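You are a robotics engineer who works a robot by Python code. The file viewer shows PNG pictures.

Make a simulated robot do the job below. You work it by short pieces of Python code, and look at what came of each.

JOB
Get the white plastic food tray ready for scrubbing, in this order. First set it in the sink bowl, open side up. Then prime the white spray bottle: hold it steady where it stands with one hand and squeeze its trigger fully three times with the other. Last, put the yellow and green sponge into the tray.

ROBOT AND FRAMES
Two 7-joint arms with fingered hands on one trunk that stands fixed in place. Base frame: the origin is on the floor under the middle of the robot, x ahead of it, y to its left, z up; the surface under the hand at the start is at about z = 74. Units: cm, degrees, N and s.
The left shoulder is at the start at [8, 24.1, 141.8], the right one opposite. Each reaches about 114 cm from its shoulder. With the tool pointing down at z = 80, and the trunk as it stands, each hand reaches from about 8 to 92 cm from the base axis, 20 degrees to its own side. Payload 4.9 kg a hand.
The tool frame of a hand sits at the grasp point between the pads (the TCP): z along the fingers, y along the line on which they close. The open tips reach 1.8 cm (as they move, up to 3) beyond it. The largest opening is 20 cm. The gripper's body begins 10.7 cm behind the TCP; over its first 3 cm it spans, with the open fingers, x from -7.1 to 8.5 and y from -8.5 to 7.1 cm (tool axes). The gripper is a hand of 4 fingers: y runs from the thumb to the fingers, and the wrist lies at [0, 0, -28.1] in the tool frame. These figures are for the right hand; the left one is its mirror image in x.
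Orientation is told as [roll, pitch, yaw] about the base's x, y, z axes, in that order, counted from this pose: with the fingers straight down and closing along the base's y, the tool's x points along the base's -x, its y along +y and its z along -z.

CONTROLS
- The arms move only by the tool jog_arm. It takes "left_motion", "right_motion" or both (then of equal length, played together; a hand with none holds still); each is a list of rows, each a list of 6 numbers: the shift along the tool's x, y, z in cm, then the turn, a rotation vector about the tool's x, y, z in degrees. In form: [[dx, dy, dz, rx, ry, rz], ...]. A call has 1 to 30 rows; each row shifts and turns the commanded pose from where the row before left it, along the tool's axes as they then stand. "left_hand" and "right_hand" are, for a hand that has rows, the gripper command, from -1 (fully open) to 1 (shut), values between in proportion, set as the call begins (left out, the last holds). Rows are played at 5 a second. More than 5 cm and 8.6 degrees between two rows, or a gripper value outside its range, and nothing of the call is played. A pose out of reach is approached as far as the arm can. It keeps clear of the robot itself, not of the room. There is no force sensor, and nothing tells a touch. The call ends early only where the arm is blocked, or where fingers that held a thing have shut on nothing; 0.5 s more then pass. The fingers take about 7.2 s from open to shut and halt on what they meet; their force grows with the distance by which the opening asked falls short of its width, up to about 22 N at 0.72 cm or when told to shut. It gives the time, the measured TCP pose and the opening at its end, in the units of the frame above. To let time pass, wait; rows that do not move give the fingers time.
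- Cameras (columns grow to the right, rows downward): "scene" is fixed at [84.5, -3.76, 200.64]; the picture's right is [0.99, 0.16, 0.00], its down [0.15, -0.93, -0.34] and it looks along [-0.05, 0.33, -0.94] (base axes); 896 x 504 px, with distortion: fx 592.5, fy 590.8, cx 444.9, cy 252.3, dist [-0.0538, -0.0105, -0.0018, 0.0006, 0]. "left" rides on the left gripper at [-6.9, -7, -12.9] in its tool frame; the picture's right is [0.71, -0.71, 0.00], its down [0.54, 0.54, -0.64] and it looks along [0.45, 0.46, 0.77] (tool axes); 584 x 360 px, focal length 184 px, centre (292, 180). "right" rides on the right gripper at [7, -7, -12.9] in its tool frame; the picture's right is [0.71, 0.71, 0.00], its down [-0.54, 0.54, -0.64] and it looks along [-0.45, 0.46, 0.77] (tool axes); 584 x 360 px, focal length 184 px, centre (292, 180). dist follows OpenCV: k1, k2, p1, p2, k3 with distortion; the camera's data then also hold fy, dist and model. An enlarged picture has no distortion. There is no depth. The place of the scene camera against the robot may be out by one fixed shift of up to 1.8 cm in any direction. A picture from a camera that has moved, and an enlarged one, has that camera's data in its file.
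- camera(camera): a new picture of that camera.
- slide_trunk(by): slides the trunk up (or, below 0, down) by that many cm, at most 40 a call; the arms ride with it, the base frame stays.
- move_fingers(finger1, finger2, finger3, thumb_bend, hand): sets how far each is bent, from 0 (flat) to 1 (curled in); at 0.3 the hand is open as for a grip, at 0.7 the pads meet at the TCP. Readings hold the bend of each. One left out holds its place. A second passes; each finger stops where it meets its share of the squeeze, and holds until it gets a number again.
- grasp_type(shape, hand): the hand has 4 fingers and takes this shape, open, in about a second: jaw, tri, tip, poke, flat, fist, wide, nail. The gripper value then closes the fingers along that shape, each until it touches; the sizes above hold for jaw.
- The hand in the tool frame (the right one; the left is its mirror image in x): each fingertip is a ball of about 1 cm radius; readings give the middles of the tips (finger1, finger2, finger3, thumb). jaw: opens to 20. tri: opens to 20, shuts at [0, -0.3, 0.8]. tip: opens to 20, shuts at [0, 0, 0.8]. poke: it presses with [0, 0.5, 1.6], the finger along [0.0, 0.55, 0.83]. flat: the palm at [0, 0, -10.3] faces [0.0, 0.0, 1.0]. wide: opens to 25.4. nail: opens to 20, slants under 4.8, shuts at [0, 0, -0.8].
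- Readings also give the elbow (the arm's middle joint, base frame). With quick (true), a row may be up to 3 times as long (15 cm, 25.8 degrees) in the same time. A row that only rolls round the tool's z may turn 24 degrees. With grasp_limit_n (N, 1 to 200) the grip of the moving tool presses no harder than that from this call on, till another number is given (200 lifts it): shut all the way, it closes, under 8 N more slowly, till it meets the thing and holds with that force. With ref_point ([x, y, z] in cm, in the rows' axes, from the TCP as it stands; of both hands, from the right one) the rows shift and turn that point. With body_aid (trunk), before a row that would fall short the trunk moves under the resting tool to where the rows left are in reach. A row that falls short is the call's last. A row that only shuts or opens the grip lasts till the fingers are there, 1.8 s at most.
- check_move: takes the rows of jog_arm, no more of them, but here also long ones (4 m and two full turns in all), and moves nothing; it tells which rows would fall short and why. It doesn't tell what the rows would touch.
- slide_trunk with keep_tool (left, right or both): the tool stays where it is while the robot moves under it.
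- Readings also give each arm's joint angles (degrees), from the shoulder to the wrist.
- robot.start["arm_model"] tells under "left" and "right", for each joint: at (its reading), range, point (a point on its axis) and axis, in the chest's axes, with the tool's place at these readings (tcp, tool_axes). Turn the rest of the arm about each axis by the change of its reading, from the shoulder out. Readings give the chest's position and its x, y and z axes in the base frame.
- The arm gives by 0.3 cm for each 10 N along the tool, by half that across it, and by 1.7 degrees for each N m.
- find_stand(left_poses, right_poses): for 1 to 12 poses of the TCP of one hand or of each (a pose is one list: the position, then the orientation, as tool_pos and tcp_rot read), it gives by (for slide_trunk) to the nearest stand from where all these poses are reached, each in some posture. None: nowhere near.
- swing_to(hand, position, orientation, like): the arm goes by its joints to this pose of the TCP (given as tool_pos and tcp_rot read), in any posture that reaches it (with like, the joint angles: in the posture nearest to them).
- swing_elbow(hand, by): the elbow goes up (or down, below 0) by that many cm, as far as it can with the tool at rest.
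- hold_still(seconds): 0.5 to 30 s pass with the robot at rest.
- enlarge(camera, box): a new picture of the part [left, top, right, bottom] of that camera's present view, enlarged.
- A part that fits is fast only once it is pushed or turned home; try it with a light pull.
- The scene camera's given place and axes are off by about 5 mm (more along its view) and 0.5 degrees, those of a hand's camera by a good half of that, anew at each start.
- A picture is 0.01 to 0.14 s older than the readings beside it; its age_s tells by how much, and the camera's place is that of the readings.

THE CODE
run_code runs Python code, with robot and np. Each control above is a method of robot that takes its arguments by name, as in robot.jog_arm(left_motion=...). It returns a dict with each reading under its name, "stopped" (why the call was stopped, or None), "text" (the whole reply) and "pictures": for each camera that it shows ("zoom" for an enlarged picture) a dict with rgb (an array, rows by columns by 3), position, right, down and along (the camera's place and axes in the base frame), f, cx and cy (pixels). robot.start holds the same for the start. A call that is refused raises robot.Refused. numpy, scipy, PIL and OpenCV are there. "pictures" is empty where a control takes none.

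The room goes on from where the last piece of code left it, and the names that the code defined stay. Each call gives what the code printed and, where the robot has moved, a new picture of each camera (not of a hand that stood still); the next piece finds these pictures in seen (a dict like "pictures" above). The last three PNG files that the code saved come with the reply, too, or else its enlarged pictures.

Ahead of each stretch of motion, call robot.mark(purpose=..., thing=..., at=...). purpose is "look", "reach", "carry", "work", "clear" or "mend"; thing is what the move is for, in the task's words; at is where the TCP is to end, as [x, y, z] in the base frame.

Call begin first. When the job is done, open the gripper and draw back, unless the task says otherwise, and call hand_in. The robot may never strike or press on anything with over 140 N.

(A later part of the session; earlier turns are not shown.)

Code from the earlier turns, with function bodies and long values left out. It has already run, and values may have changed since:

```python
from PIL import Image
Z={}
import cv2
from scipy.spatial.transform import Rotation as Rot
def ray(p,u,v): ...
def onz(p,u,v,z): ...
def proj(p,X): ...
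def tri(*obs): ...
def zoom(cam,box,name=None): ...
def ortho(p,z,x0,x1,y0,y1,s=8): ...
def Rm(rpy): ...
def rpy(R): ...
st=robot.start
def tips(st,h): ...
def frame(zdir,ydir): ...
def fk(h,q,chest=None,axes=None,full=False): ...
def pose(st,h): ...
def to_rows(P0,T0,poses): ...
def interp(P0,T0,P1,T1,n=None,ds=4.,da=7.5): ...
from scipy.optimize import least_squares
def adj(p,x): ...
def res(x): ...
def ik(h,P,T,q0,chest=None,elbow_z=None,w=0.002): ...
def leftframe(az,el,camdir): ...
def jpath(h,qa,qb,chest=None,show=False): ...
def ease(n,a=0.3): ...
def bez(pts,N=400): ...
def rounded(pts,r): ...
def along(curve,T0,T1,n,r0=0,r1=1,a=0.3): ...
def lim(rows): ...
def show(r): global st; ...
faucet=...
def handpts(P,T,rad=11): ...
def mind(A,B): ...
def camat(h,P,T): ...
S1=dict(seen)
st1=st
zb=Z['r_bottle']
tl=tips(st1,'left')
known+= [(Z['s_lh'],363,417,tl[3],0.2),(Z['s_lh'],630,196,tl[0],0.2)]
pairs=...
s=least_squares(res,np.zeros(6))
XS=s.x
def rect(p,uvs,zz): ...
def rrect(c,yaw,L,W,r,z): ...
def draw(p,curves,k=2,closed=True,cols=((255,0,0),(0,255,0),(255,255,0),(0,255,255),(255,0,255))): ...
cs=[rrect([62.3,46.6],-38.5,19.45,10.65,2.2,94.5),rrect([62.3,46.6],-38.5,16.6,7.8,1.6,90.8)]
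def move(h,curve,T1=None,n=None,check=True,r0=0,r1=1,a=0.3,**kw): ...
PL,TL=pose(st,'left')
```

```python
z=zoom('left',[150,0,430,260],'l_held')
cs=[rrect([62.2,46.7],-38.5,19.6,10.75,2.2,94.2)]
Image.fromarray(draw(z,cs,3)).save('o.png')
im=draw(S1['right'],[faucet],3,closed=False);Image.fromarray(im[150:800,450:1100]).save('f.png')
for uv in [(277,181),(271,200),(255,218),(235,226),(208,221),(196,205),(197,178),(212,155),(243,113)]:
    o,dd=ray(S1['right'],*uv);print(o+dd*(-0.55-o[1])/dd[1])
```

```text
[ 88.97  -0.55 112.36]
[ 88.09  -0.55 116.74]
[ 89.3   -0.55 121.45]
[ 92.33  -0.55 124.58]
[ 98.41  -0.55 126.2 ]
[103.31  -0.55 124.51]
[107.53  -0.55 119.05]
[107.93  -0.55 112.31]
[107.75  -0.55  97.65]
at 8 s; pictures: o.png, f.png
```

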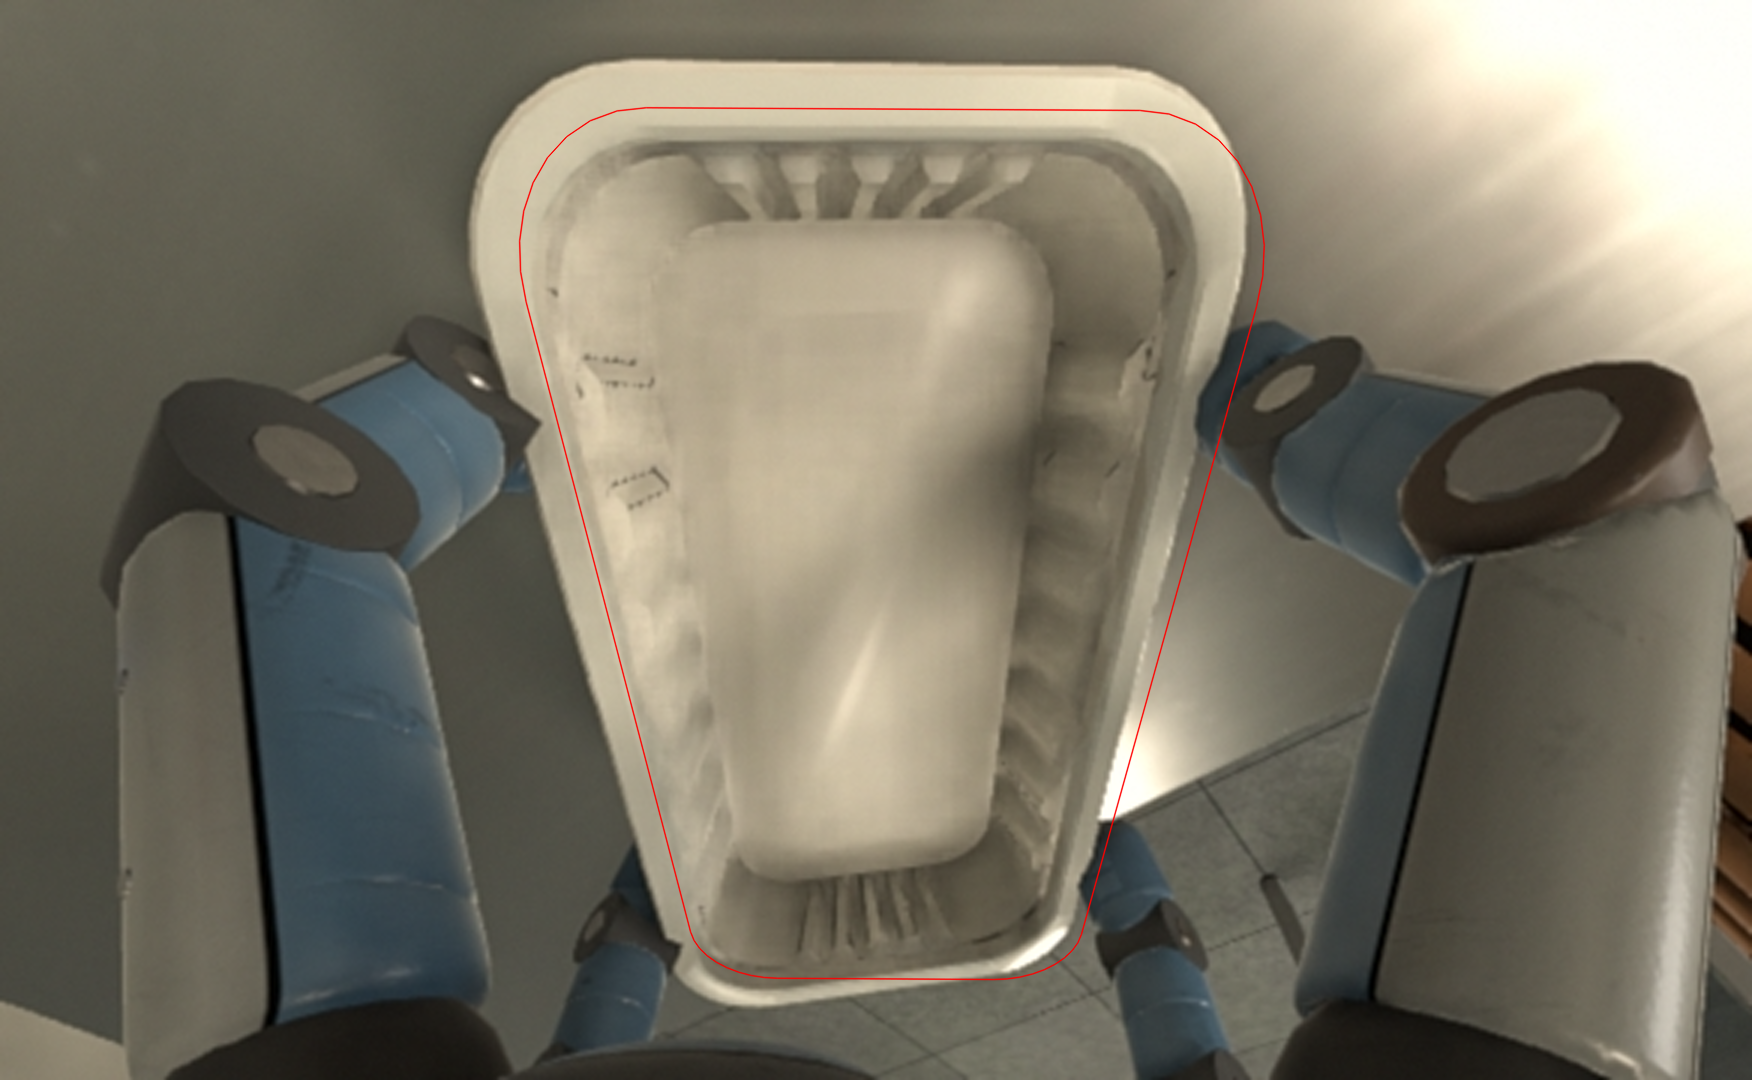

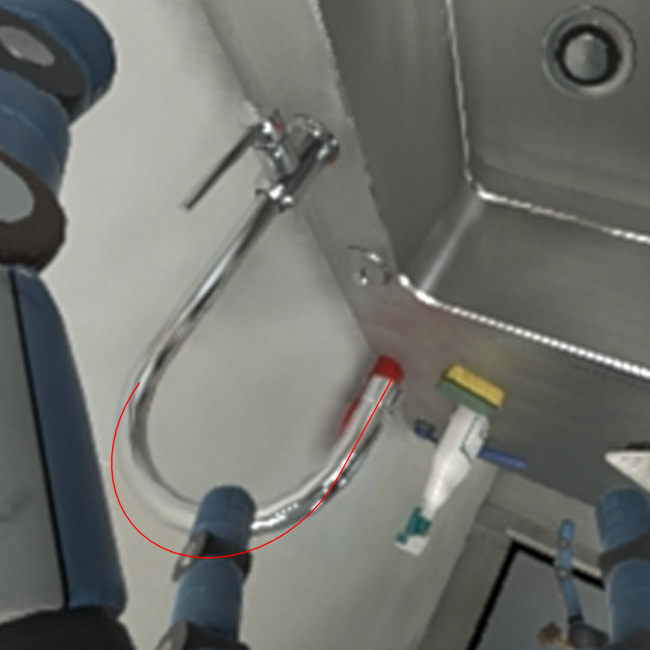

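```python
zoom('right',[240,35,400,185],'r_sink2')
zoom('scene',[420,320,640,490],'sink2')
zoom('right',[345,190,405,230],'r_tray3')
```

```text
at 8 s; pictures: 070_zoom.png, 071_zoom.png, 072_zoom.png
```

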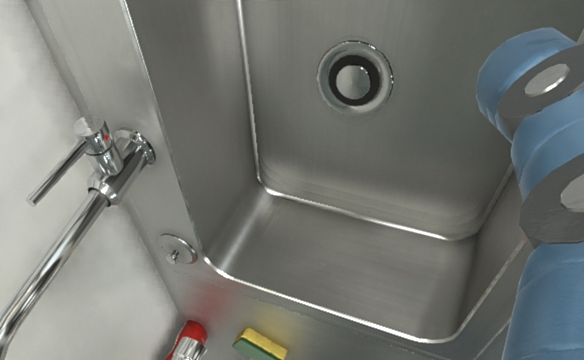

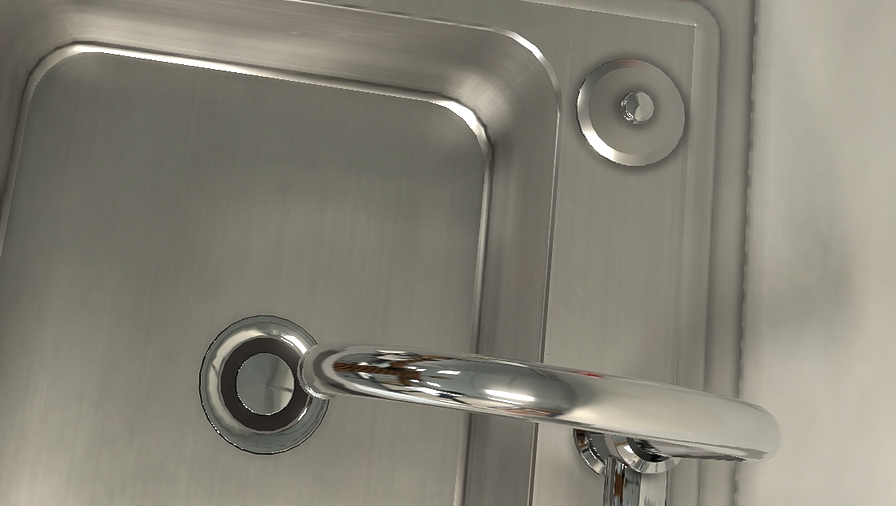

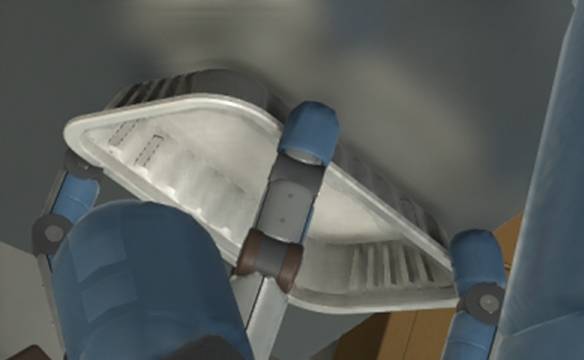

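```python
print('drain',tri((adj(Z['sink2'],XS),265,384),(Z['r_sink2'],355,77),(Z['r_sink'],268.5,150)),tri((Z['r_sink2'],355,77),(Z['r_sink'],268.5,150)))
print('plug',tri((adj(Z['sink2'],XS),631,112),(Z['r_sink2'],178,249),(Z['r_faucet'],473,207)))
faucet=np.array([[88.5,-.55,z] for z in np.arange(111,117,1.)]+[[98-9.8*np.cos(a),-.55,116.5+9.7*np.sin(a)] for a in np.linspace(0,np.pi,30)])
PL,TL=pose(st,'left')
curve=rounded([PL,[62.4,46.4,101],[80,9.5,101],[80.3,9.3,80]],[(5,7),(8,8)])
T1=Rm([0,0,28])
ps=along(curve,TL,T1,26,0.08,0.65,a=0.25)
print([float(mind(np.vstack([handpts(P,T,9),camat('left',P,T)['position'][None]]),faucet)) for P,T in ps])
print(np.array([P for P,T in ps]).round(1).tolist())
robot.mark(purpose='carry',thing='white plastic food tray',at=[80.3,9.3,77.5])
move('left',curve,T1,26,r0=0.08,r1=0.65,a=0.25)
```

```text
drain (array([87.36, -0.53, 73.07]), [0.09, 0.24, 0.15]) (array([87.29, -0.56, 73.16]), [0.2, 0.2])
plug (array([107.34,  18.52,  91.32]), [0.05, 0.16, 0.15])
[45.3, 45.2, 45.1, 44.5, 42.8, 40.1, 37.1, 34.1, 31.1, 28.2, 25.2, 22.3, 19.4, 16.2, 13.1, 10.0, 7.5, 6.3, 6.1, 7.4, 9.5, 11.6, 13.3, 14.3, 14.9, 15.1]
[[62.2, 46.7, 94.5], [62.3, 46.7, 95.2], [62.3, 46.6, 96.4], [62.5, 46.2, 98.2], [63.3, 44.6, 100.0], [64.5, 42.0, 100.9], [65.9, 39.1, 101.0], [67.2, 36.3, 101.0], [68.6, 33.4, 101.0], [70.0, 30.5, 101.0], [71.3, 27.6, 101.0], [72.7, 24.8, 101.0], [74.1, 21.9, 101.0], [75.5, 19.0, 101.0], [76.8, 16.1, 101.0], [78.2, 13.3, 100.4], [79.3, 11.0, 98.6], [79.9, 9.7, 95.8], [80.1, 9.4, 92.7], [80.2, 9.4, 89.5], [80.2, 9.4, 86.5], [80.2, 9.3, 84.0], [80.3, 9.3, 82.1], [80.3, 9.3, 80.9], [80.3, 9.3, 80.3], [80.3, 9.3, 80.0]]
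lim (np.float64(3.18), np.float64(1.85))
stopped in row 10 (left hand): the held thing left the tool; the commanded pose is now the measured one
time: 10.8
left_tool_pos: [69.45, 30.81, 100.92]
left_tcp_rot: [0.6, 0.3, 16.4]
left_opening: 10.69
left_shape: jaw
left_bend: [0.51, 0.51, 0.51, 0.47]
left_fingertips: [[-5.86, 0.04, 0.7], [0.07, 5.81, 0.77], [5.77, 0.01, 0.72], [0.02, -6.47, 0.64]]
left_joint angles: [-40.9, 81.8, 98.0, 98.1, -81.0, -83.2, 48.2]
left_elbow: [44.05, -1.96, 134.79]
right_tool_pos: [78.94, -21.92, 118.03]
right_tcp_rot: [0.0, -38.1, 42.0]
right_opening: 19.98
right_shape: jaw
right_bend: [0.3, 0.3, 0.3, 0.3]
right_fingertips: [[10.91, 0.01, 0.79], [0.01, 10.82, 0.81], [-10.85, 0.06, 0.87], [0.02, -10.96, 0.77]]
right_joint angles: [56.4, 67.9, -72.3, 106.5, 71.5, -73.9, -89.0]
right_elbow: [34.24, -56.78, 126.17]
left joints allow a turn about the tool's z of: [230.0, -120.0]
trunk travel left (down, up): [-43.5, 40.5]
chest position: [0.72, -0.43, 141.68]
chest axes: [[1.0, 0.0001, -0.005], [-0.0001, 1.0, 0.0025], [0.005, -0.0025, 1.0]]
stopped in row 10 (left hand): the held thing left the tool; the commanded pose is now the measured one
at 11 s; pictures: scene, left
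```

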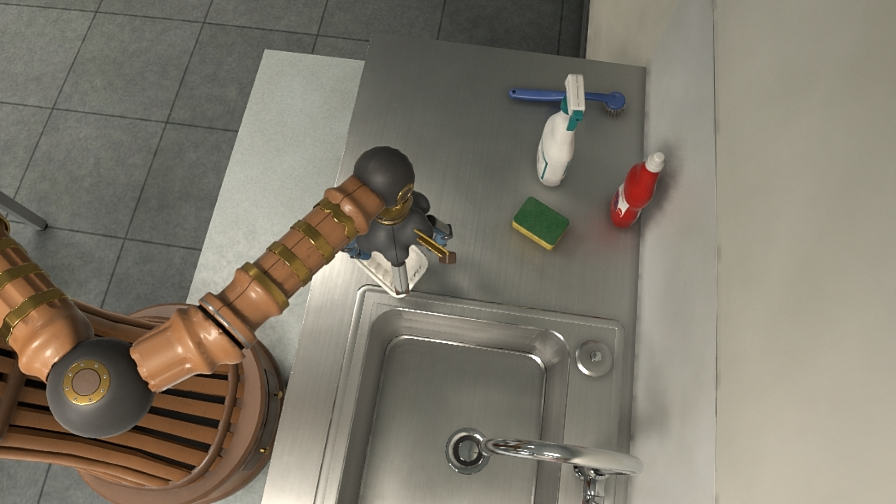

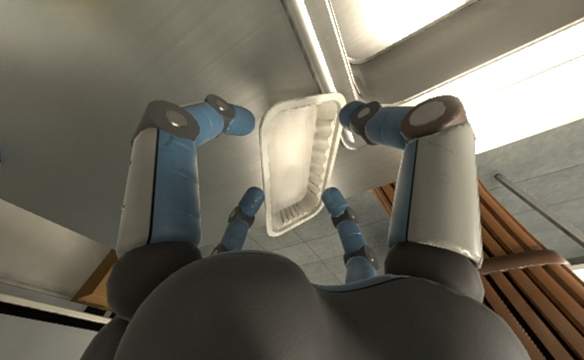

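```python
r=robot.camera(camera='left');print(r['text']);Lp=r['pictures']['left']
zoom('left',[220,70,390,250],'l_tray2')
zoom('right',[335,175,415,230],'r_tray4')
zoom('scene',[310,200,470,320],'s_tray2')
```

```text
taken
at 14 s; pictures: 077_zoom.png, 078_zoom.png, 079_zoom.png
```

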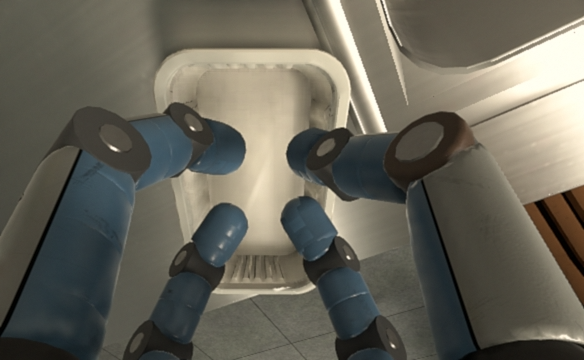

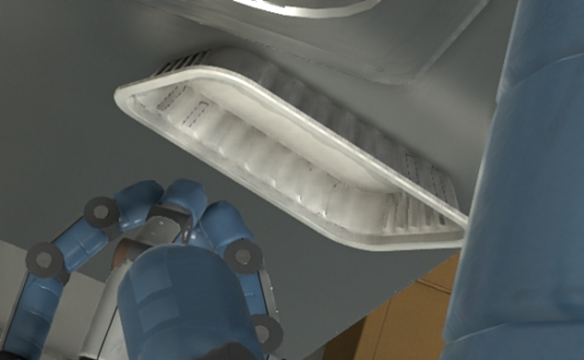

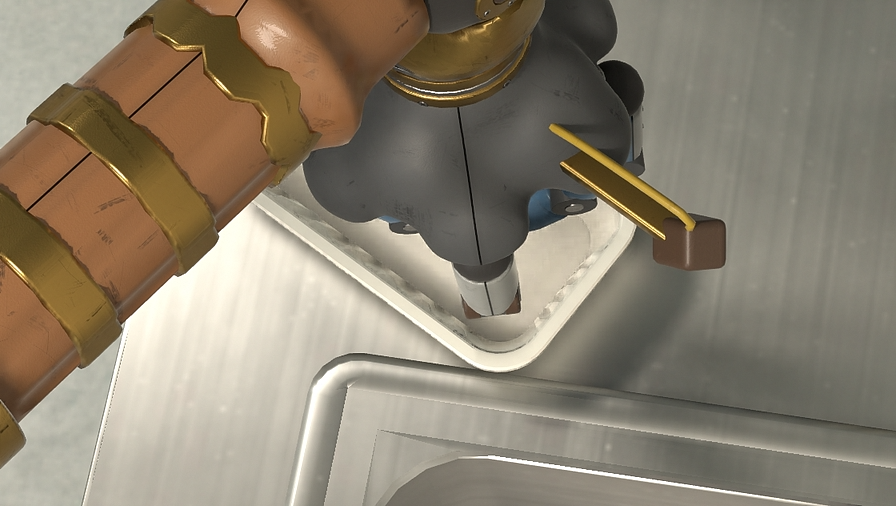

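```python
for zz in(90,90.5,91,91.5): print(zz,onz(Z['l_tray'],470,224,zz),onz(Z['l_held'],1110/3,820/3,zz),onz(Z['l_held'],1360/3,707/3,zz),onz(Z['l_tray2'],560,180,zz),onz(adj(Z['s_tray2'],XS),105,410,zz))
def fitrr(obs,x0,L=None,W=None,r=2.2):
    def f(x):
        out=[];R=Rot.from_euler('z',x[2],degrees=True).as_matrix()
        for p,uvs,w in obs:
            for uv in uvs:
                q=np.abs((R.T@(onz(p,*uv,x[3])-[x[0],x[1],0]))[:2])-np.array([(L or x[4])/2-r,(W or x[5])/2-r])
                out.append(w*(np.linalg.norm(np.maximum(q,0))+min(q.max(),0)-r))
        return out
    s=least_squares(f,x0);return s.x,np.array(s.fun)
o1=[(Z['l_tray2'],[(195,48),(250,48),(310,49),(154,85),(157,110),(175,195),(183,240),(351,85),(349,120),(338,205),(255,294),(290,294),(165,58),(340,59)],1),
    (Z['r_tray4'],[(115,95),(150,78),(200,66),(300,115),(400,175),(160,138),(250,191),(320,234),(370,250),(440,248)],0.5),
    (adj(Z['s_tray2'],XS),[(262,209),(350,274),(460,355),(500,372),(545,347),(620,252)],0.5)]
x,f=fitrr(o1,[66,33,-28,94.2,19.6,10.75]);print(x,f)
x,f=fitrr(o1[:1],[66,33,-28,94.2],19.6,10.75);print(x,f)
T=Rm([0,0,x[2]+45]);print(np.array([x[0],x[1],93.4])+np.array([[10,0,.8],[0,10,.8],[-10,0,.8],[0,-10,.8]])@T.T)
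print('sink rim corner',tri((adj(Z['s_tray2'],XS),378,431),(Z['l_tray2'],407,104)))
Image.fromarray(np.hstack([ortho(Z['l_tray2'],91.2,55,85,15,45,20),ortho(adj(Z['s_tray2'],XS),91.2,55,85,15,45,20),ortho(Z['r_tray4'],91.2,55,85,15,45,20)])).save('o.png')
```

```text
90 [52.12 37.53 90.  ] [52.   45.78 90.  ] [51.76 38.23 90.  ] [53.22 13.84 90.  ] [52.61 22.21 90.  ]
90.5 [52.43 37.57 90.5 ] [52.53 45.63 90.5 ] [52.29 38.3  90.5 ] [53.75 14.1  90.5 ] [52.75 22.09 90.5 ]
91 [52.75 37.61 91.  ] [53.06 45.48 91.  ] [52.82 38.37 91.  ] [54.28 14.35 91.  ] [52.89 21.97 91.  ]
91.5 [53.06 37.65 91.5 ] [53.58 45.32 91.5 ] [53.36 38.44 91.5 ] [54.81 14.61 91.5 ] [53.03 21.86 91.5 ]
[ 65.2   34.03 -28.07  94.19  19.66  10.88] [ 0.12  0.1   0.03 -0.12 -0.05 -0.05  0.06 -0.15 -0.03  0.08 -0.14 -0.13 -0.   -0.06 -0.19  0.03  0.13  0.15  0.24  0.13  0.06  0.12  0.23  0.3
 -0.05 -0.04 -0.04 -0.09 -0.09 -0.11]
[ 65.3  34.  -28.3  94.2] [ 0.05  0.04 -0.02 -0.06  0.02 -0.    0.09 -0.11  0.03  0.16 -0.02 -0.01 -0.02 -0.06]
[[55.72 31.13 92.6 ]
 [62.42 43.58 92.6 ]
 [74.87 36.88 92.6 ]
 [68.17 24.42 92.6 ]]
sink rim corner (array([65.34, 22.86, 90.77]), [0.11, 0.11])
at 14 s; pictures: o.png
```

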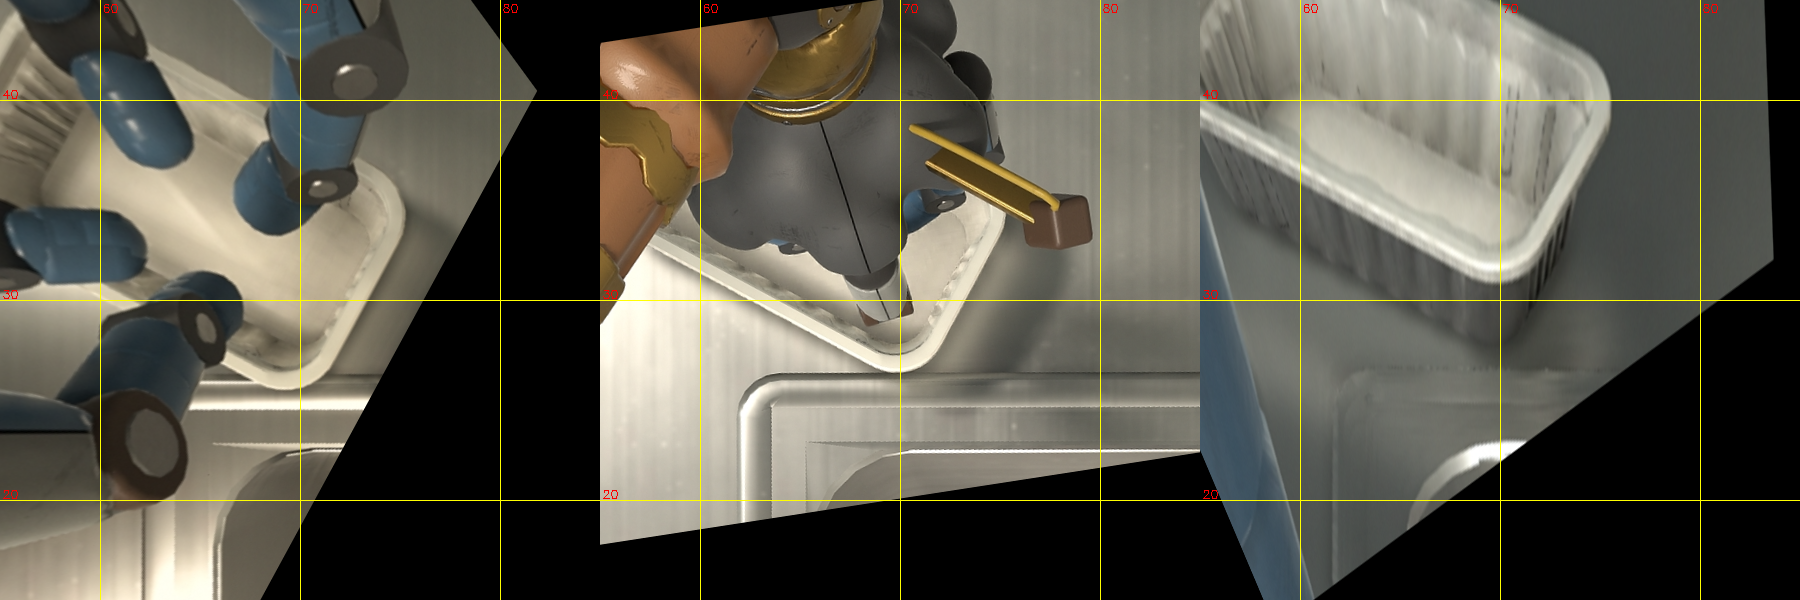

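```python
def show(r,keys=None):
    global st
    st=r;print('stopped:',r['stopped'],'t',r['time'])
    for h in (keys or ('left','right')):
        print(h,r[h+'_tool_pos'],r[h+'_tcp_rot'],'open',r[h+'_opening'],r[h+'_bend'],'\n   tips',r[h+'_fingertips'],'\n   q',r[h+'_joint angles'],'elbow',r[h+'_elbow'])
    print('chest',r['chest position'])
robot.mark(purpose='mend',thing='white plastic food tray',at=[65.3,34.0,93.3])
show(robot.grasp_type(shape='jaw',hand='left'),['left'])
assert st['left_opening']>19
PL,TL=pose(st,'left')
move('left',bez([PL,[65.3,34,100.8],[65.3,34,100],[65.3,34,98],[65.3,34,93.3]]),Rm([0,0,16.8]),n=8)
show(robot.jog_arm(left_motion=[[0]*6]*12,left_hand=-0.35,grasp_limit_n=9),['left'])
```

```text
stopped: None t 15.3
left [69.5, 30.78, 100.94] [0.7, 0.3, 16.4] open 6.48 [0.58, 0.58, 0.57, 0.57] 
   tips [[-4.04, -0.01, 0.79], [-0.02, 4.04, 0.83], [4.4, 0.0, 0.8], [0.05, -4.28, 0.84]] 
   q [-41.0, 81.7, 97.9, 98.1, -81.0, -83.2, 48.2] elbow [44.19, -1.69, 134.71]
chest [0.68, -0.27, 141.65]
Traceback (most recent call last):
  File "code24", line 10, in <module>
    assert st['left_opening']>19
           ^^^^^^^^^^^^^^^^^^^^^
AssertionError
at 16 s; pictures: scene, left
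```

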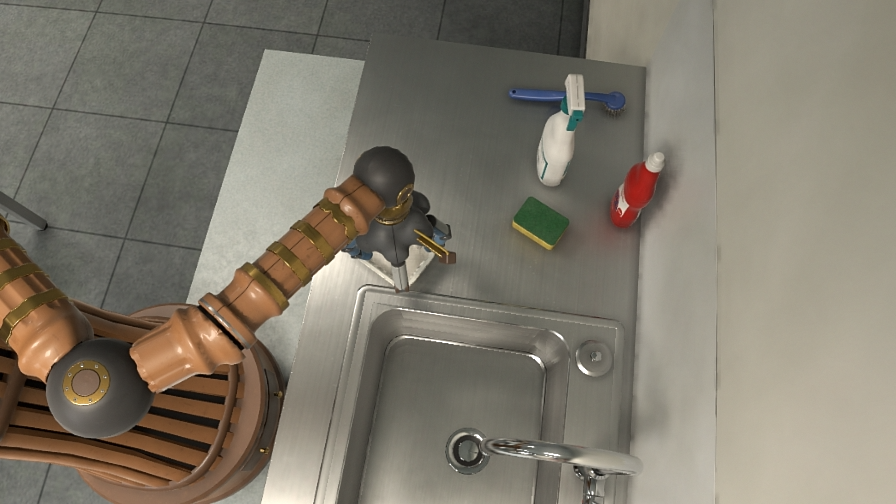

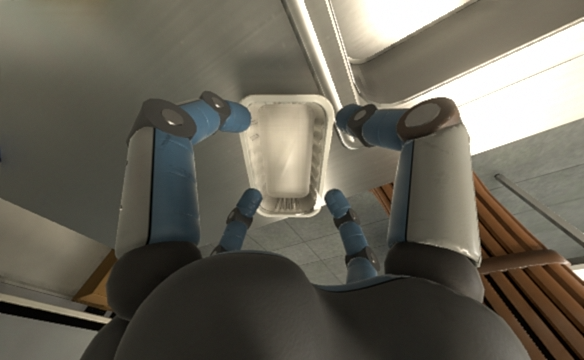

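```python
PL,TL=pose(st,'left')
move('left',bez([PL,[65.3,34,100.8],[65.3,34,100],[65.3,34,97.3]]),Rm([0,0,16.8]),n=8,check=False,left_hand=-0.9)
if st['left_opening']<18.3: show(robot.jog_arm(left_motion=[[0]*6],left_hand=-0.9),['left'])
assert st['left_opening']>18.3
PL,TL=pose(st,'left')
move('left',bez([PL,[65.3,34,93.3]]),Rm([0,0,16.8]),n=4,check=False)
show(robot.jog_arm(left_motion=[[0]*6]*11,left_hand=-0.35,grasp_limit_n=9),['left'])
```

```text
lim (np.float64(1.34), np.float64(0.15))
stopped: None t 18.9
left [65.26, 34.07, 97.32] [-0.1, -0.3, 16.9] open 18.81 [0.32, 0.32, 0.32, 0.33] 
   tips [[-10.54, 0.02, 0.77], [0.01, 10.48, 0.85], [10.38, 0.07, 0.8], [-0.04, -10.59, 0.86]] 
   q [-40.3, 79.4, 101.4, 103.7, -76.4, -81.5, 41.4] elbow [44.11, -1.26, 132.54]
right [78.93, -21.89, 117.96] [0.0, -38.0, 42.0] open 19.98 [0.3, 0.3, 0.3, 0.3] 
   tips [[10.91, 0.01, 0.79], [0.01, 10.82, 0.81], [-10.85, 0.06, 0.87], [0.02, -10.96, 0.77]] 
   q [56.4, 68.0, -72.3, 106.5, 71.5, -74.0, -89.0] elbow [34.24, -56.78, 126.17]
chest [0.85, -0.35, 141.68]
lim (np.float64(1.39), np.float64(0.11))
stopped: None t 20.2
left [65.36, 33.83, 93.2] [0.2, 0.5, 16.9] open 18.81 [0.32, 0.32, 0.32, 0.33] 
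   tips [[-10.54, 0.02, 0.77], [0.01, 10.48, 0.85], [10.38, 0.07, 0.8], [-0.04, -10.59, 0.86]] 
   q [-39.9, 76.3, 103.6, 100.8, -73.9, -79.8, 42.9] elbow [43.73, -0.36, 130.04]
right [78.93, -21.9, 117.97] [0.0, -38.0, 42.0] open 19.98 [0.3, 0.3, 0.3, 0.3] 
   tips [[10.91, 0.01, 0.79], [0.01, 10.82, 0.81], [-10.85, 0.06, 0.87], [0.02, -10.96, 0.77]] 
   q [56.4, 68.0, -72.3, 106.5, 71.5, -74.0, -89.0] elbow [34.24, -56.78, 126.17]
chest [0.85, -0.34, 141.68]
stopped: None t 23.6
left [65.38, 33.83, 93.21] [0.2, 0.4, 16.9] open 14.03 [0.44, 0.43, 0.42, 0.41] 
   tips [[-7.57, -0.03, 0.77], [-0.16, 7.69, 0.81], [7.88, -0.16, 0.91], [-0.04, -8.71, 0.9]] 
   q [-39.9, 76.3, 103.6, 100.8, -73.9, -79.8, 42.9] elbow [43.73, -0.36, 130.04]
chest [0.86, -0.34, 141.68]
at 24 s; pictures: scene, left
```

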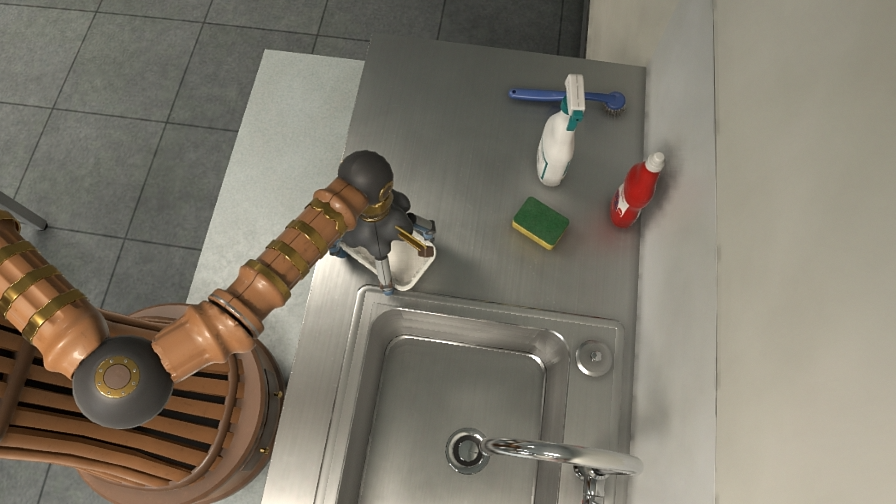

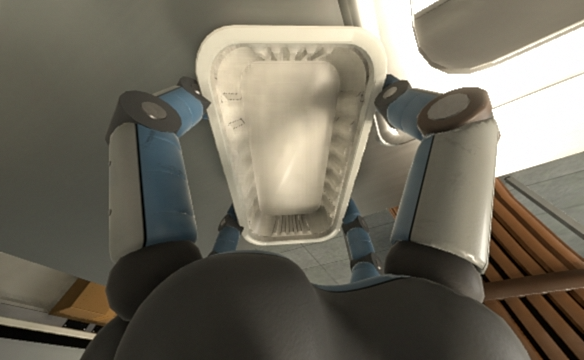

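```python
zoom('right',[335,175,415,230],'r_tray5')
z=zoom('left',[150,0,430,260],'l_held2')
Image.fromarray(draw(z,[rrect([65.3,34],-28.2,19.6,10.75,2.2,94.2)],2)).save('o.png')
Image.fromarray(Z['r_tray5']['rgb']).resize((1168,720)).save('o2.png')
```

```text
at 24 s; pictures: o.png, o2.png
```

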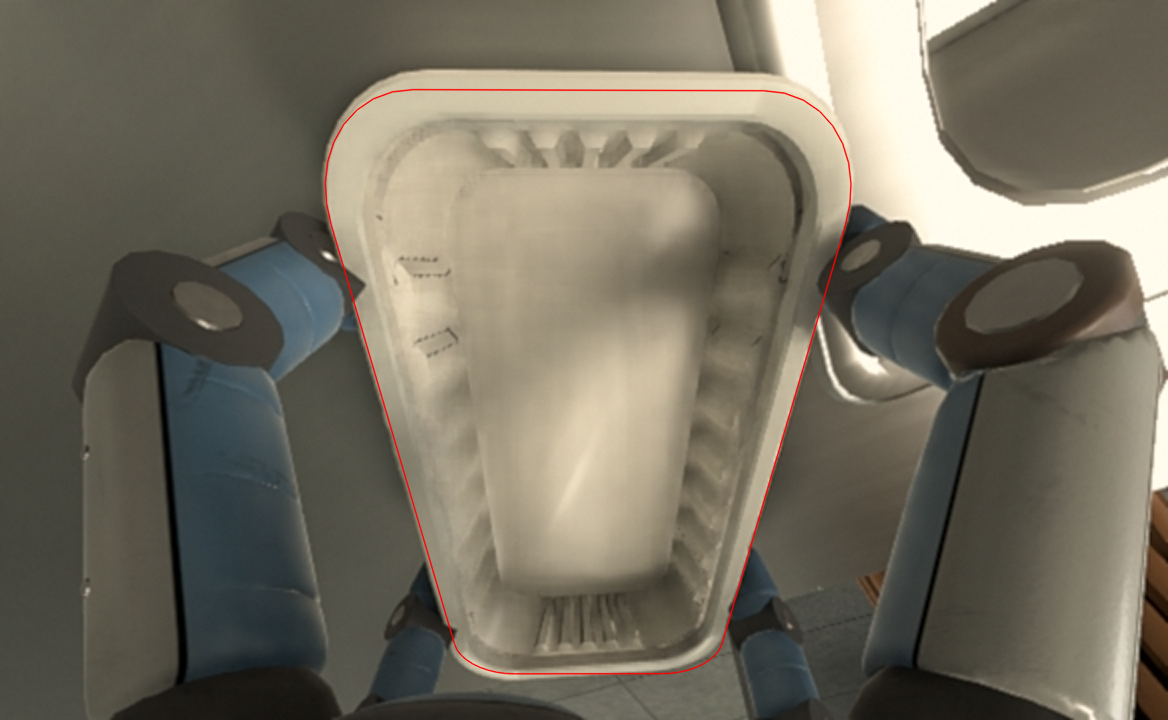

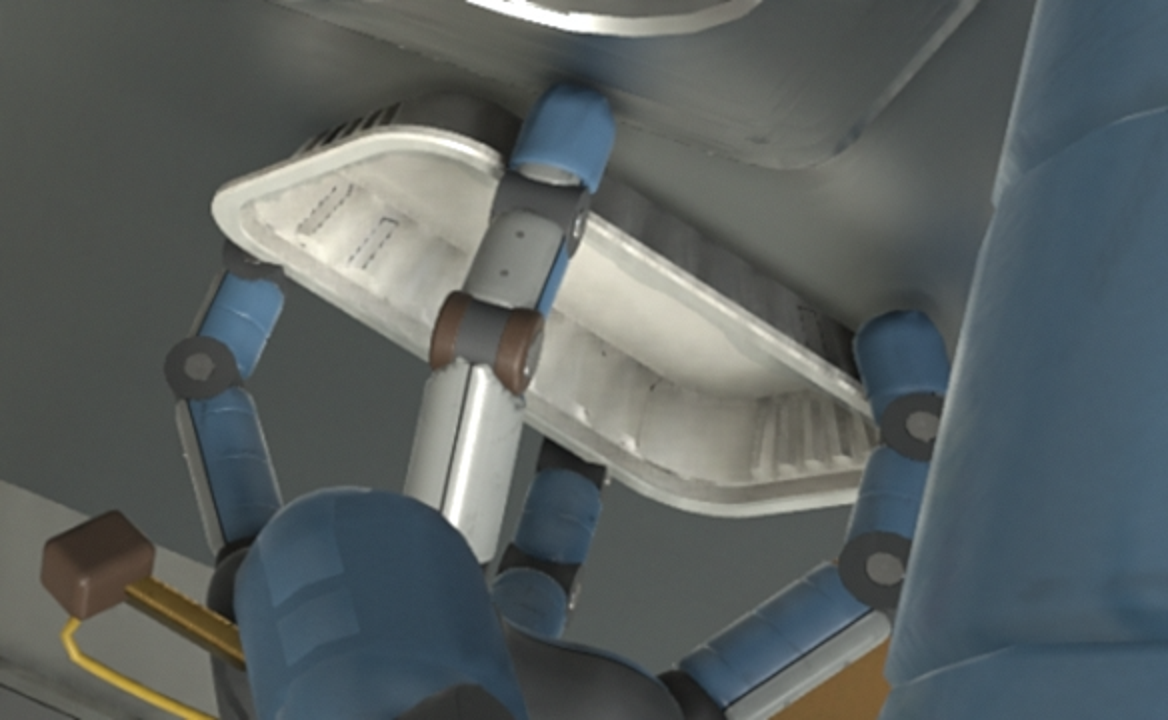

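```python
PL,TL=pose(st,'left')
curve=rounded([PL,[65.5,33.6,97.5],[80.3,9.0,97.5],[80.5,8.8,76.7]],[(3,5),(6,6)])
T1=Rm([0,0,25])
ps=along(curve,TL,T1,30,0.08,0.6,a=0.25)
print([float(mind(np.vstack([handpts(P,T,9),camat('left',P,T)['position'][None]]),faucet)) for P,T in ps])
print(np.array([P for P,T in ps]).round(1).tolist())
robot.mark(purpose='carry',thing='white plastic food tray',at=[80.5,8.8,76.3])
move('left',curve,T1,30,r0=0.08,r1=0.6,a=0.25)
```

```text
[33.3, 33.2, 33.1, 32.8, 31.8, 30.1, 28.1, 26.0, 24.0, 21.9, 19.8, 17.8, 15.7, 13.7, 11.7, 9.7, 7.7, 6.2, 5.6, 6.2, 7.5, 9.1, 11.0, 12.8, 14.5, 15.9, 16.9, 17.5, 17.9, 18.0]
[[65.4, 33.8, 93.4], [65.4, 33.8, 93.8], [65.4, 33.8, 94.4], [65.5, 33.6, 95.5], [66.0, 32.8, 96.6], [66.9, 31.3, 97.3], [68.0, 29.5, 97.5], [69.1, 27.7, 97.5], [70.2, 25.8, 97.5], [71.3, 23.9, 97.5], [72.4, 22.1, 97.5], [73.6, 20.2, 97.5], [74.7, 18.3, 97.5], [75.8, 16.5, 97.5], [76.9, 14.6, 97.5], [78.1, 12.7, 97.4], [79.1, 11.0, 96.6], [79.9, 9.7, 95.1], [80.3, 9.1, 93.1], [80.4, 8.9, 90.9], [80.4, 8.9, 88.7], [80.4, 8.9, 86.5], [80.4, 8.9, 84.4], [80.4, 8.9, 82.3], [80.5, 8.8, 80.4], [80.5, 8.8, 79.0], [80.5, 8.8, 77.9], [80.5, 8.8, 77.2], [80.5, 8.8, 76.9], [80.5, 8.8, 76.7]]
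lim (np.float64(2.18), np.float64(0.68))
stopped: None t 30.6
left [80.44, 8.59, 77.07] [-0.6, -0.1, 24.7] open 14.11 [0.43, 0.43, 0.42, 0.41] 
   tips [[-7.73, -0.05, 0.83], [-0.04, 7.7, 0.82], [7.88, -0.16, 0.91], [-0.04, -8.71, 0.9]] 
   q [-37.3, 66.2, 101.9, 48.5, -78.0, -65.4, 98.2] elbow [42.37, 2.74, 122.92]
right [78.94, -21.93, 117.96] [0.1, -38.0, 42.0] open 19.98 [0.3, 0.3, 0.3, 0.3] 
   tips [[10.91, 0.01, 0.79], [0.01, 10.82, 0.81], [-10.85, 0.06, 0.87], [0.02, -10.96, 0.77]] 
   q [56.4, 67.9, -72.4, 106.5, 71.4, -73.9, -89.0] elbow [34.24, -56.78, 126.17]
chest [0.83, -0.23, 141.8]
at 31 s; pictures: scene, left
```

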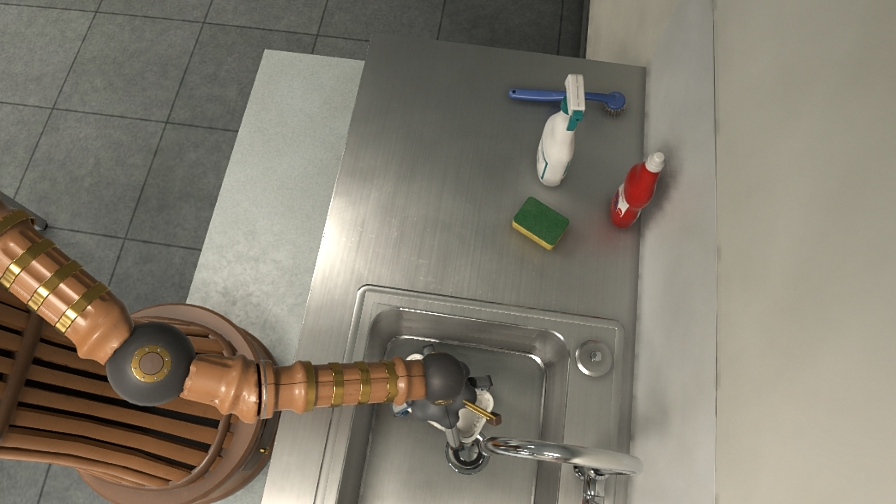

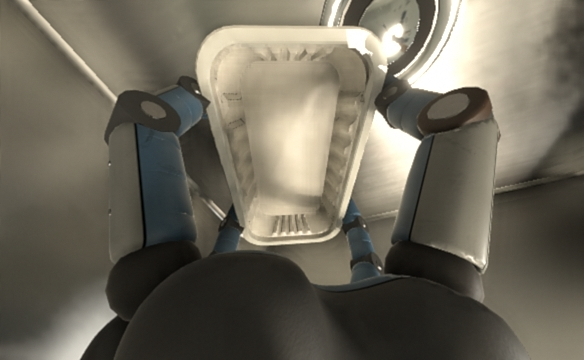

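```python
zoom('right',[315,45,405,135],'r_insink')
zoom('left',[300,0,490,120],'l_drain')
Image.fromarray(Z['r_insink']['rgb']).resize((1168,720),Image.BICUBIC).save('o2.png')
ring=lambda c,r,z: np.array([[c[0]+r*np.cos(a),c[1]+r*np.sin(a),z] for a in np.linspace(0,2*np.pi,60)])
Image.fromarray(draw(Z['l_drain'],[ring([87.33,-.55],4.4,73.0),ring([87.33,-.55],4.4,74.0)],2)).save('o.png')
p=adj(Z['sink2'],XS);print(onz(p,265,315,73.5),onz(p,265,454,73.5),onz(p,199,385,73.5))
```

```text
[86.8   4.01 73.5 ] [88.07 -5.08 73.5 ] [82.9  -1.32 73.5 ]
at 31 s; pictures: o2.png, o.png
```

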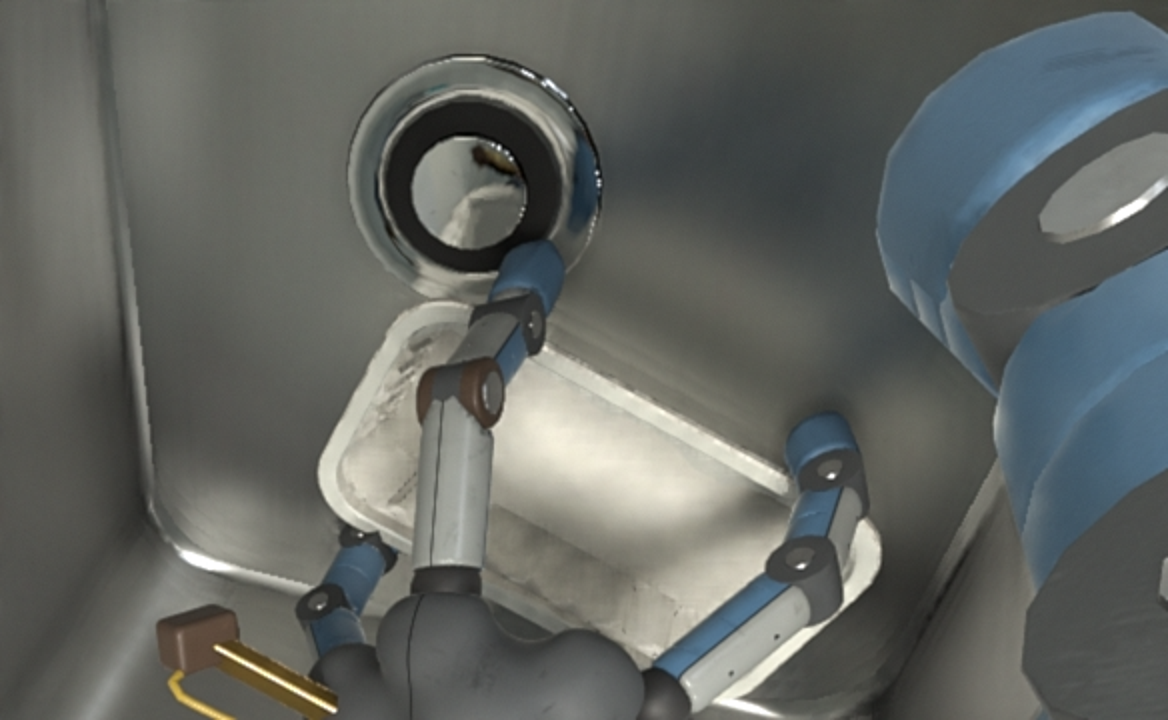

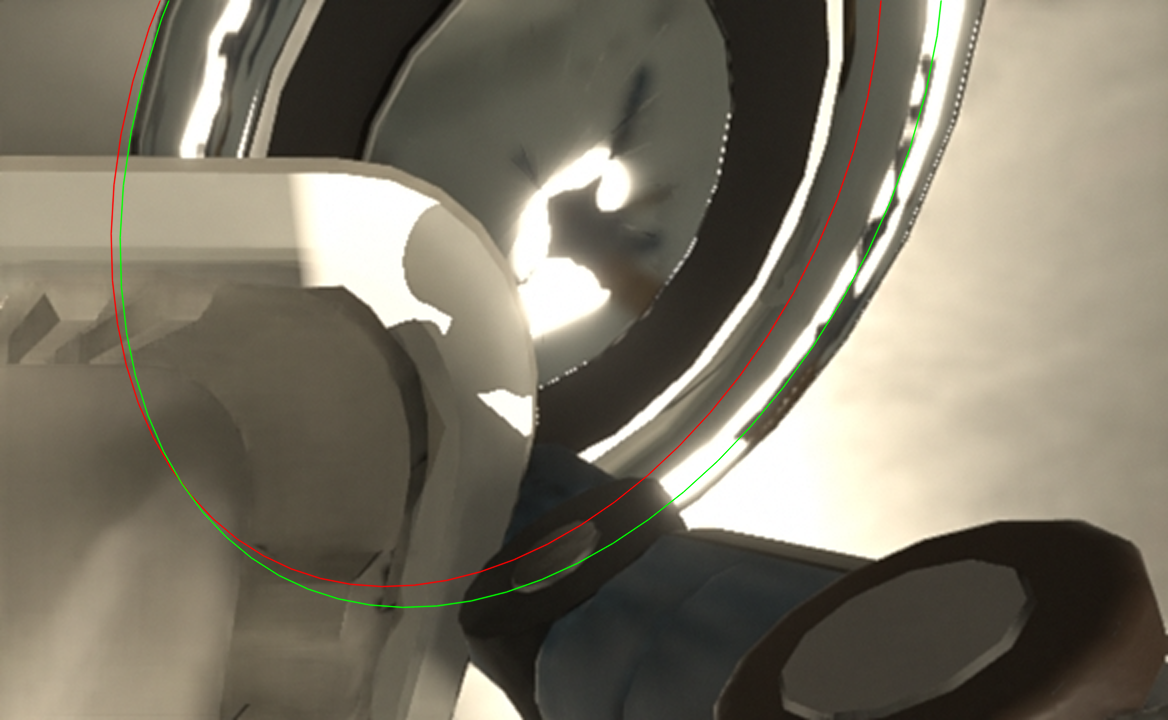

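```python
show(robot.jog_arm(left_motion=[[0,0,0.4,0,0,0],[0,0,0.3,0,0,0]]),['left'])
robot.mark(purpose='clear',thing='white plastic food tray',at=[80.5,8.8,76.3])
show(robot.jog_arm(left_motion=[[0]*6],left_hand=-0.85),['left'])
cam=camat('left',np.zeros(3),np.eye(3))
for nm,uv,yy in (('open mid',(147,108),-1.35),('open dist',(162,68),-1.15),('5.86 mid',(172,117),-1.35),('5.86 dist',(220,109),-1.15),('7.7 mid',(152,108),-1.35),('7.7 dist',(192,88),-1.15)):
    o,dd=ray(cam,*uv);print(nm,o+dd*(yy-o[1])/dd[1])
```

```text
stopped: None t 31.3
left [80.42, 8.61, 76.22] [-0.3, 0.0, 25.1] open 14.11 [0.43, 0.43, 0.42, 0.41] 
   tips [[-7.73, -0.05, 0.83], [-0.04, 7.7, 0.82], [7.88, -0.16, 0.91], [-0.04, -8.71, 0.9]] 
   q [-36.5, 65.6, 101.4, 46.5, -78.3, -65.1, 99.9] elbow [42.82, 3.08, 122.58]
chest [0.84, -0.23, 141.8]
stopped: None t 32.9
left [80.42, 8.61, 76.25] [-0.3, 0.0, 25.1] open 18.4 [0.33, 0.33, 0.33, 0.33] 
   tips [[-10.17, -0.04, 0.82], [0.04, 10.2, 0.79], [10.25, 0.05, 0.81], [0.06, -10.16, 0.78]] 
   q [-36.5, 65.6, 101.5, 46.6, -78.2, -65.1, 99.7] elbow [42.82, 3.08, 122.58]
chest [0.82, -0.23, 141.8]
open mid [-9.14 -1.35 -5.76]
open dist [-10.41  -1.15  -2.18]
5.86 mid [-8.41 -1.35 -5.33]
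5.86 dist [-7.29 -1.15 -1.66]
7.7 mid [-9.05 -1.35 -5.59]
7.7 dist [-8.98 -1.15 -1.83]
at 33 s; pictures: scene, left
```

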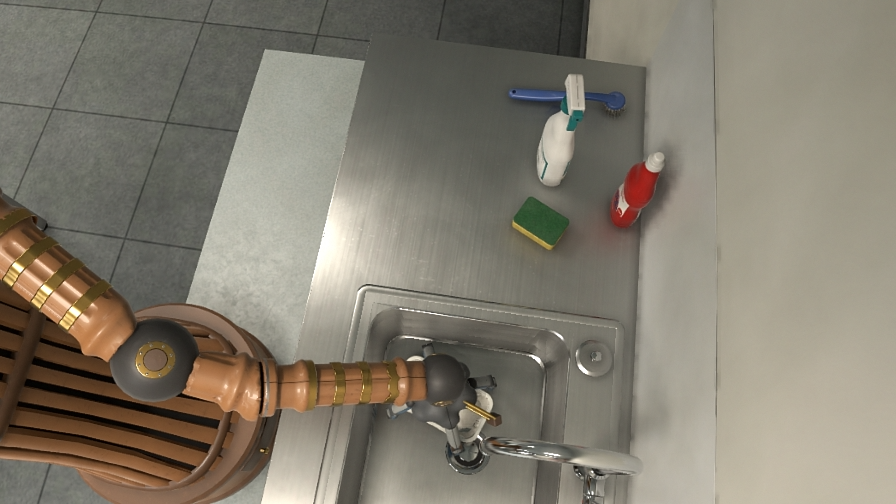

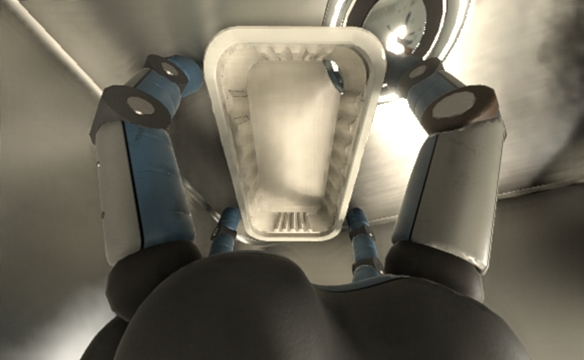

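```python
hd=adj(Z['head'],XS);bd=adj(Z['body'],XS)
def rb(u,v): return (160+(1040-u)/4,(1400-v)/4)
for nm,a,b in (('trig tip L',(hd,384,452),rb(700,378)),('trig tip R',(hd,438,455),rb(746,398)),('head front top L',(hd,425,290),rb(812,108)),('head back top L',(hd,408,46),rb(736,64)),('head back low L',(hd,376,112),rb(654,193)),('label top L',(bd,383,338),rb(450,782)),('label bot L',(bd,352,427),rb(336,1020)),('label top R',(bd,489,332),rb(602,792))):
    print(nm,tri(a,(zb,*b)))
AZ=96.8;ub=np.array([np.cos(np.radians(AZ)),np.sin(np.radians(AZ)),0]);nb=np.array([ub[1],-ub[0],0])
NOZ=np.array([96.41,51.6,116.9])
def onplane(p,u,v,P0=NOZ,n=nb):
    o,dd=ray(p,u,v);return o+dd*((P0-o)@n)/(dd@n)
print('silhouette centres')
for l,r_ in (((250,950),(470,1070)),((372,675),(618,795)),((428,580),(640,680)),((492,510),(660,590)),((545,435),(686,503)),((597,380),(695,428)),((622,335),(703,375))):
    A=onplane(zb,*rb(*l));B=onplane(zb,*rb(*r_));m=rb((l[0]+r_[0])/2,(l[1]+r_[1])/2);C=onplane(zb,*m)
    o,d1=ray(zb,*rb(*l));o,d2=ray(zb,*rb(*r_));print(C,'width',round(np.linalg.norm(d1-d2)*np.linalg.norm(C-o),2))
def sup(c,a,b,z,e=2.3):
    t=np.linspace(0,2*np.pi,48);f=lambda x:np.sign(x)*np.abs(x)**(2/e)
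    return np.array([c[0],c[1],z])+np.outer(a*f(np.cos(t)),ub)+np.outer(b*f(np.sin(t)),nb)
BC=np.array([95.7,57.0])
prof=[(91.6,4.7,3.0),(99.6,4.7,3.0),(102.5,4.1,2.7),(105,3.1,2.2),(107.5,2.3,1.9),(110,1.4,1.35),(112.2,1.45,1.45),(114,1.45,1.45)]
cs=[sup(BC,a,b,z) for z,a,b in prof]
Image.fromarray(draw(zb,cs,3)[100:1050,500:1200]).rotate(180).save('o.png');Image.fromarray(draw(adj(Z['bottle'],XS),cs,2)[50:1000,500:1100]).save('o2.png')
```

```text
trig tip L (array([ 95.59,  53.05, 111.1 ]), [0.07, 0.07])
trig tip R (array([ 96.87,  53.17, 111.11]), [0.06, 0.06])
head front top L (array([ 95.2 ,  53.07, 117.85]), [0.08, 0.08])
head back top L (array([ 94.46,  59.82, 117.56]), [0.22, 0.22])
head back low L (array([ 94.28,  60.77, 113.76]), [0.12, 0.12])
label top L (array([94.28, 52.72, 99.6 ]), [0.02, 0.02])
label bot L (array([94.24, 52.61, 92.74]), [0.01, 0.01])
label top R (array([ 97.89,  52.83, 100.82]), [0.05, 0.05])
silhouette centres
[95.76 57.05 91.69] width 6.62
[ 95.79  56.8  100.1 ] width 7.02
[ 95.7   57.54 102.86] width 5.99
[ 95.73  57.28 105.25] width 4.71
[ 95.74  57.22 107.56] width 3.93
[ 95.74  57.25 109.35] width 2.72
[ 95.68  57.7  110.57] width 2.25
at 33 s; pictures: o.png, o2.png
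```

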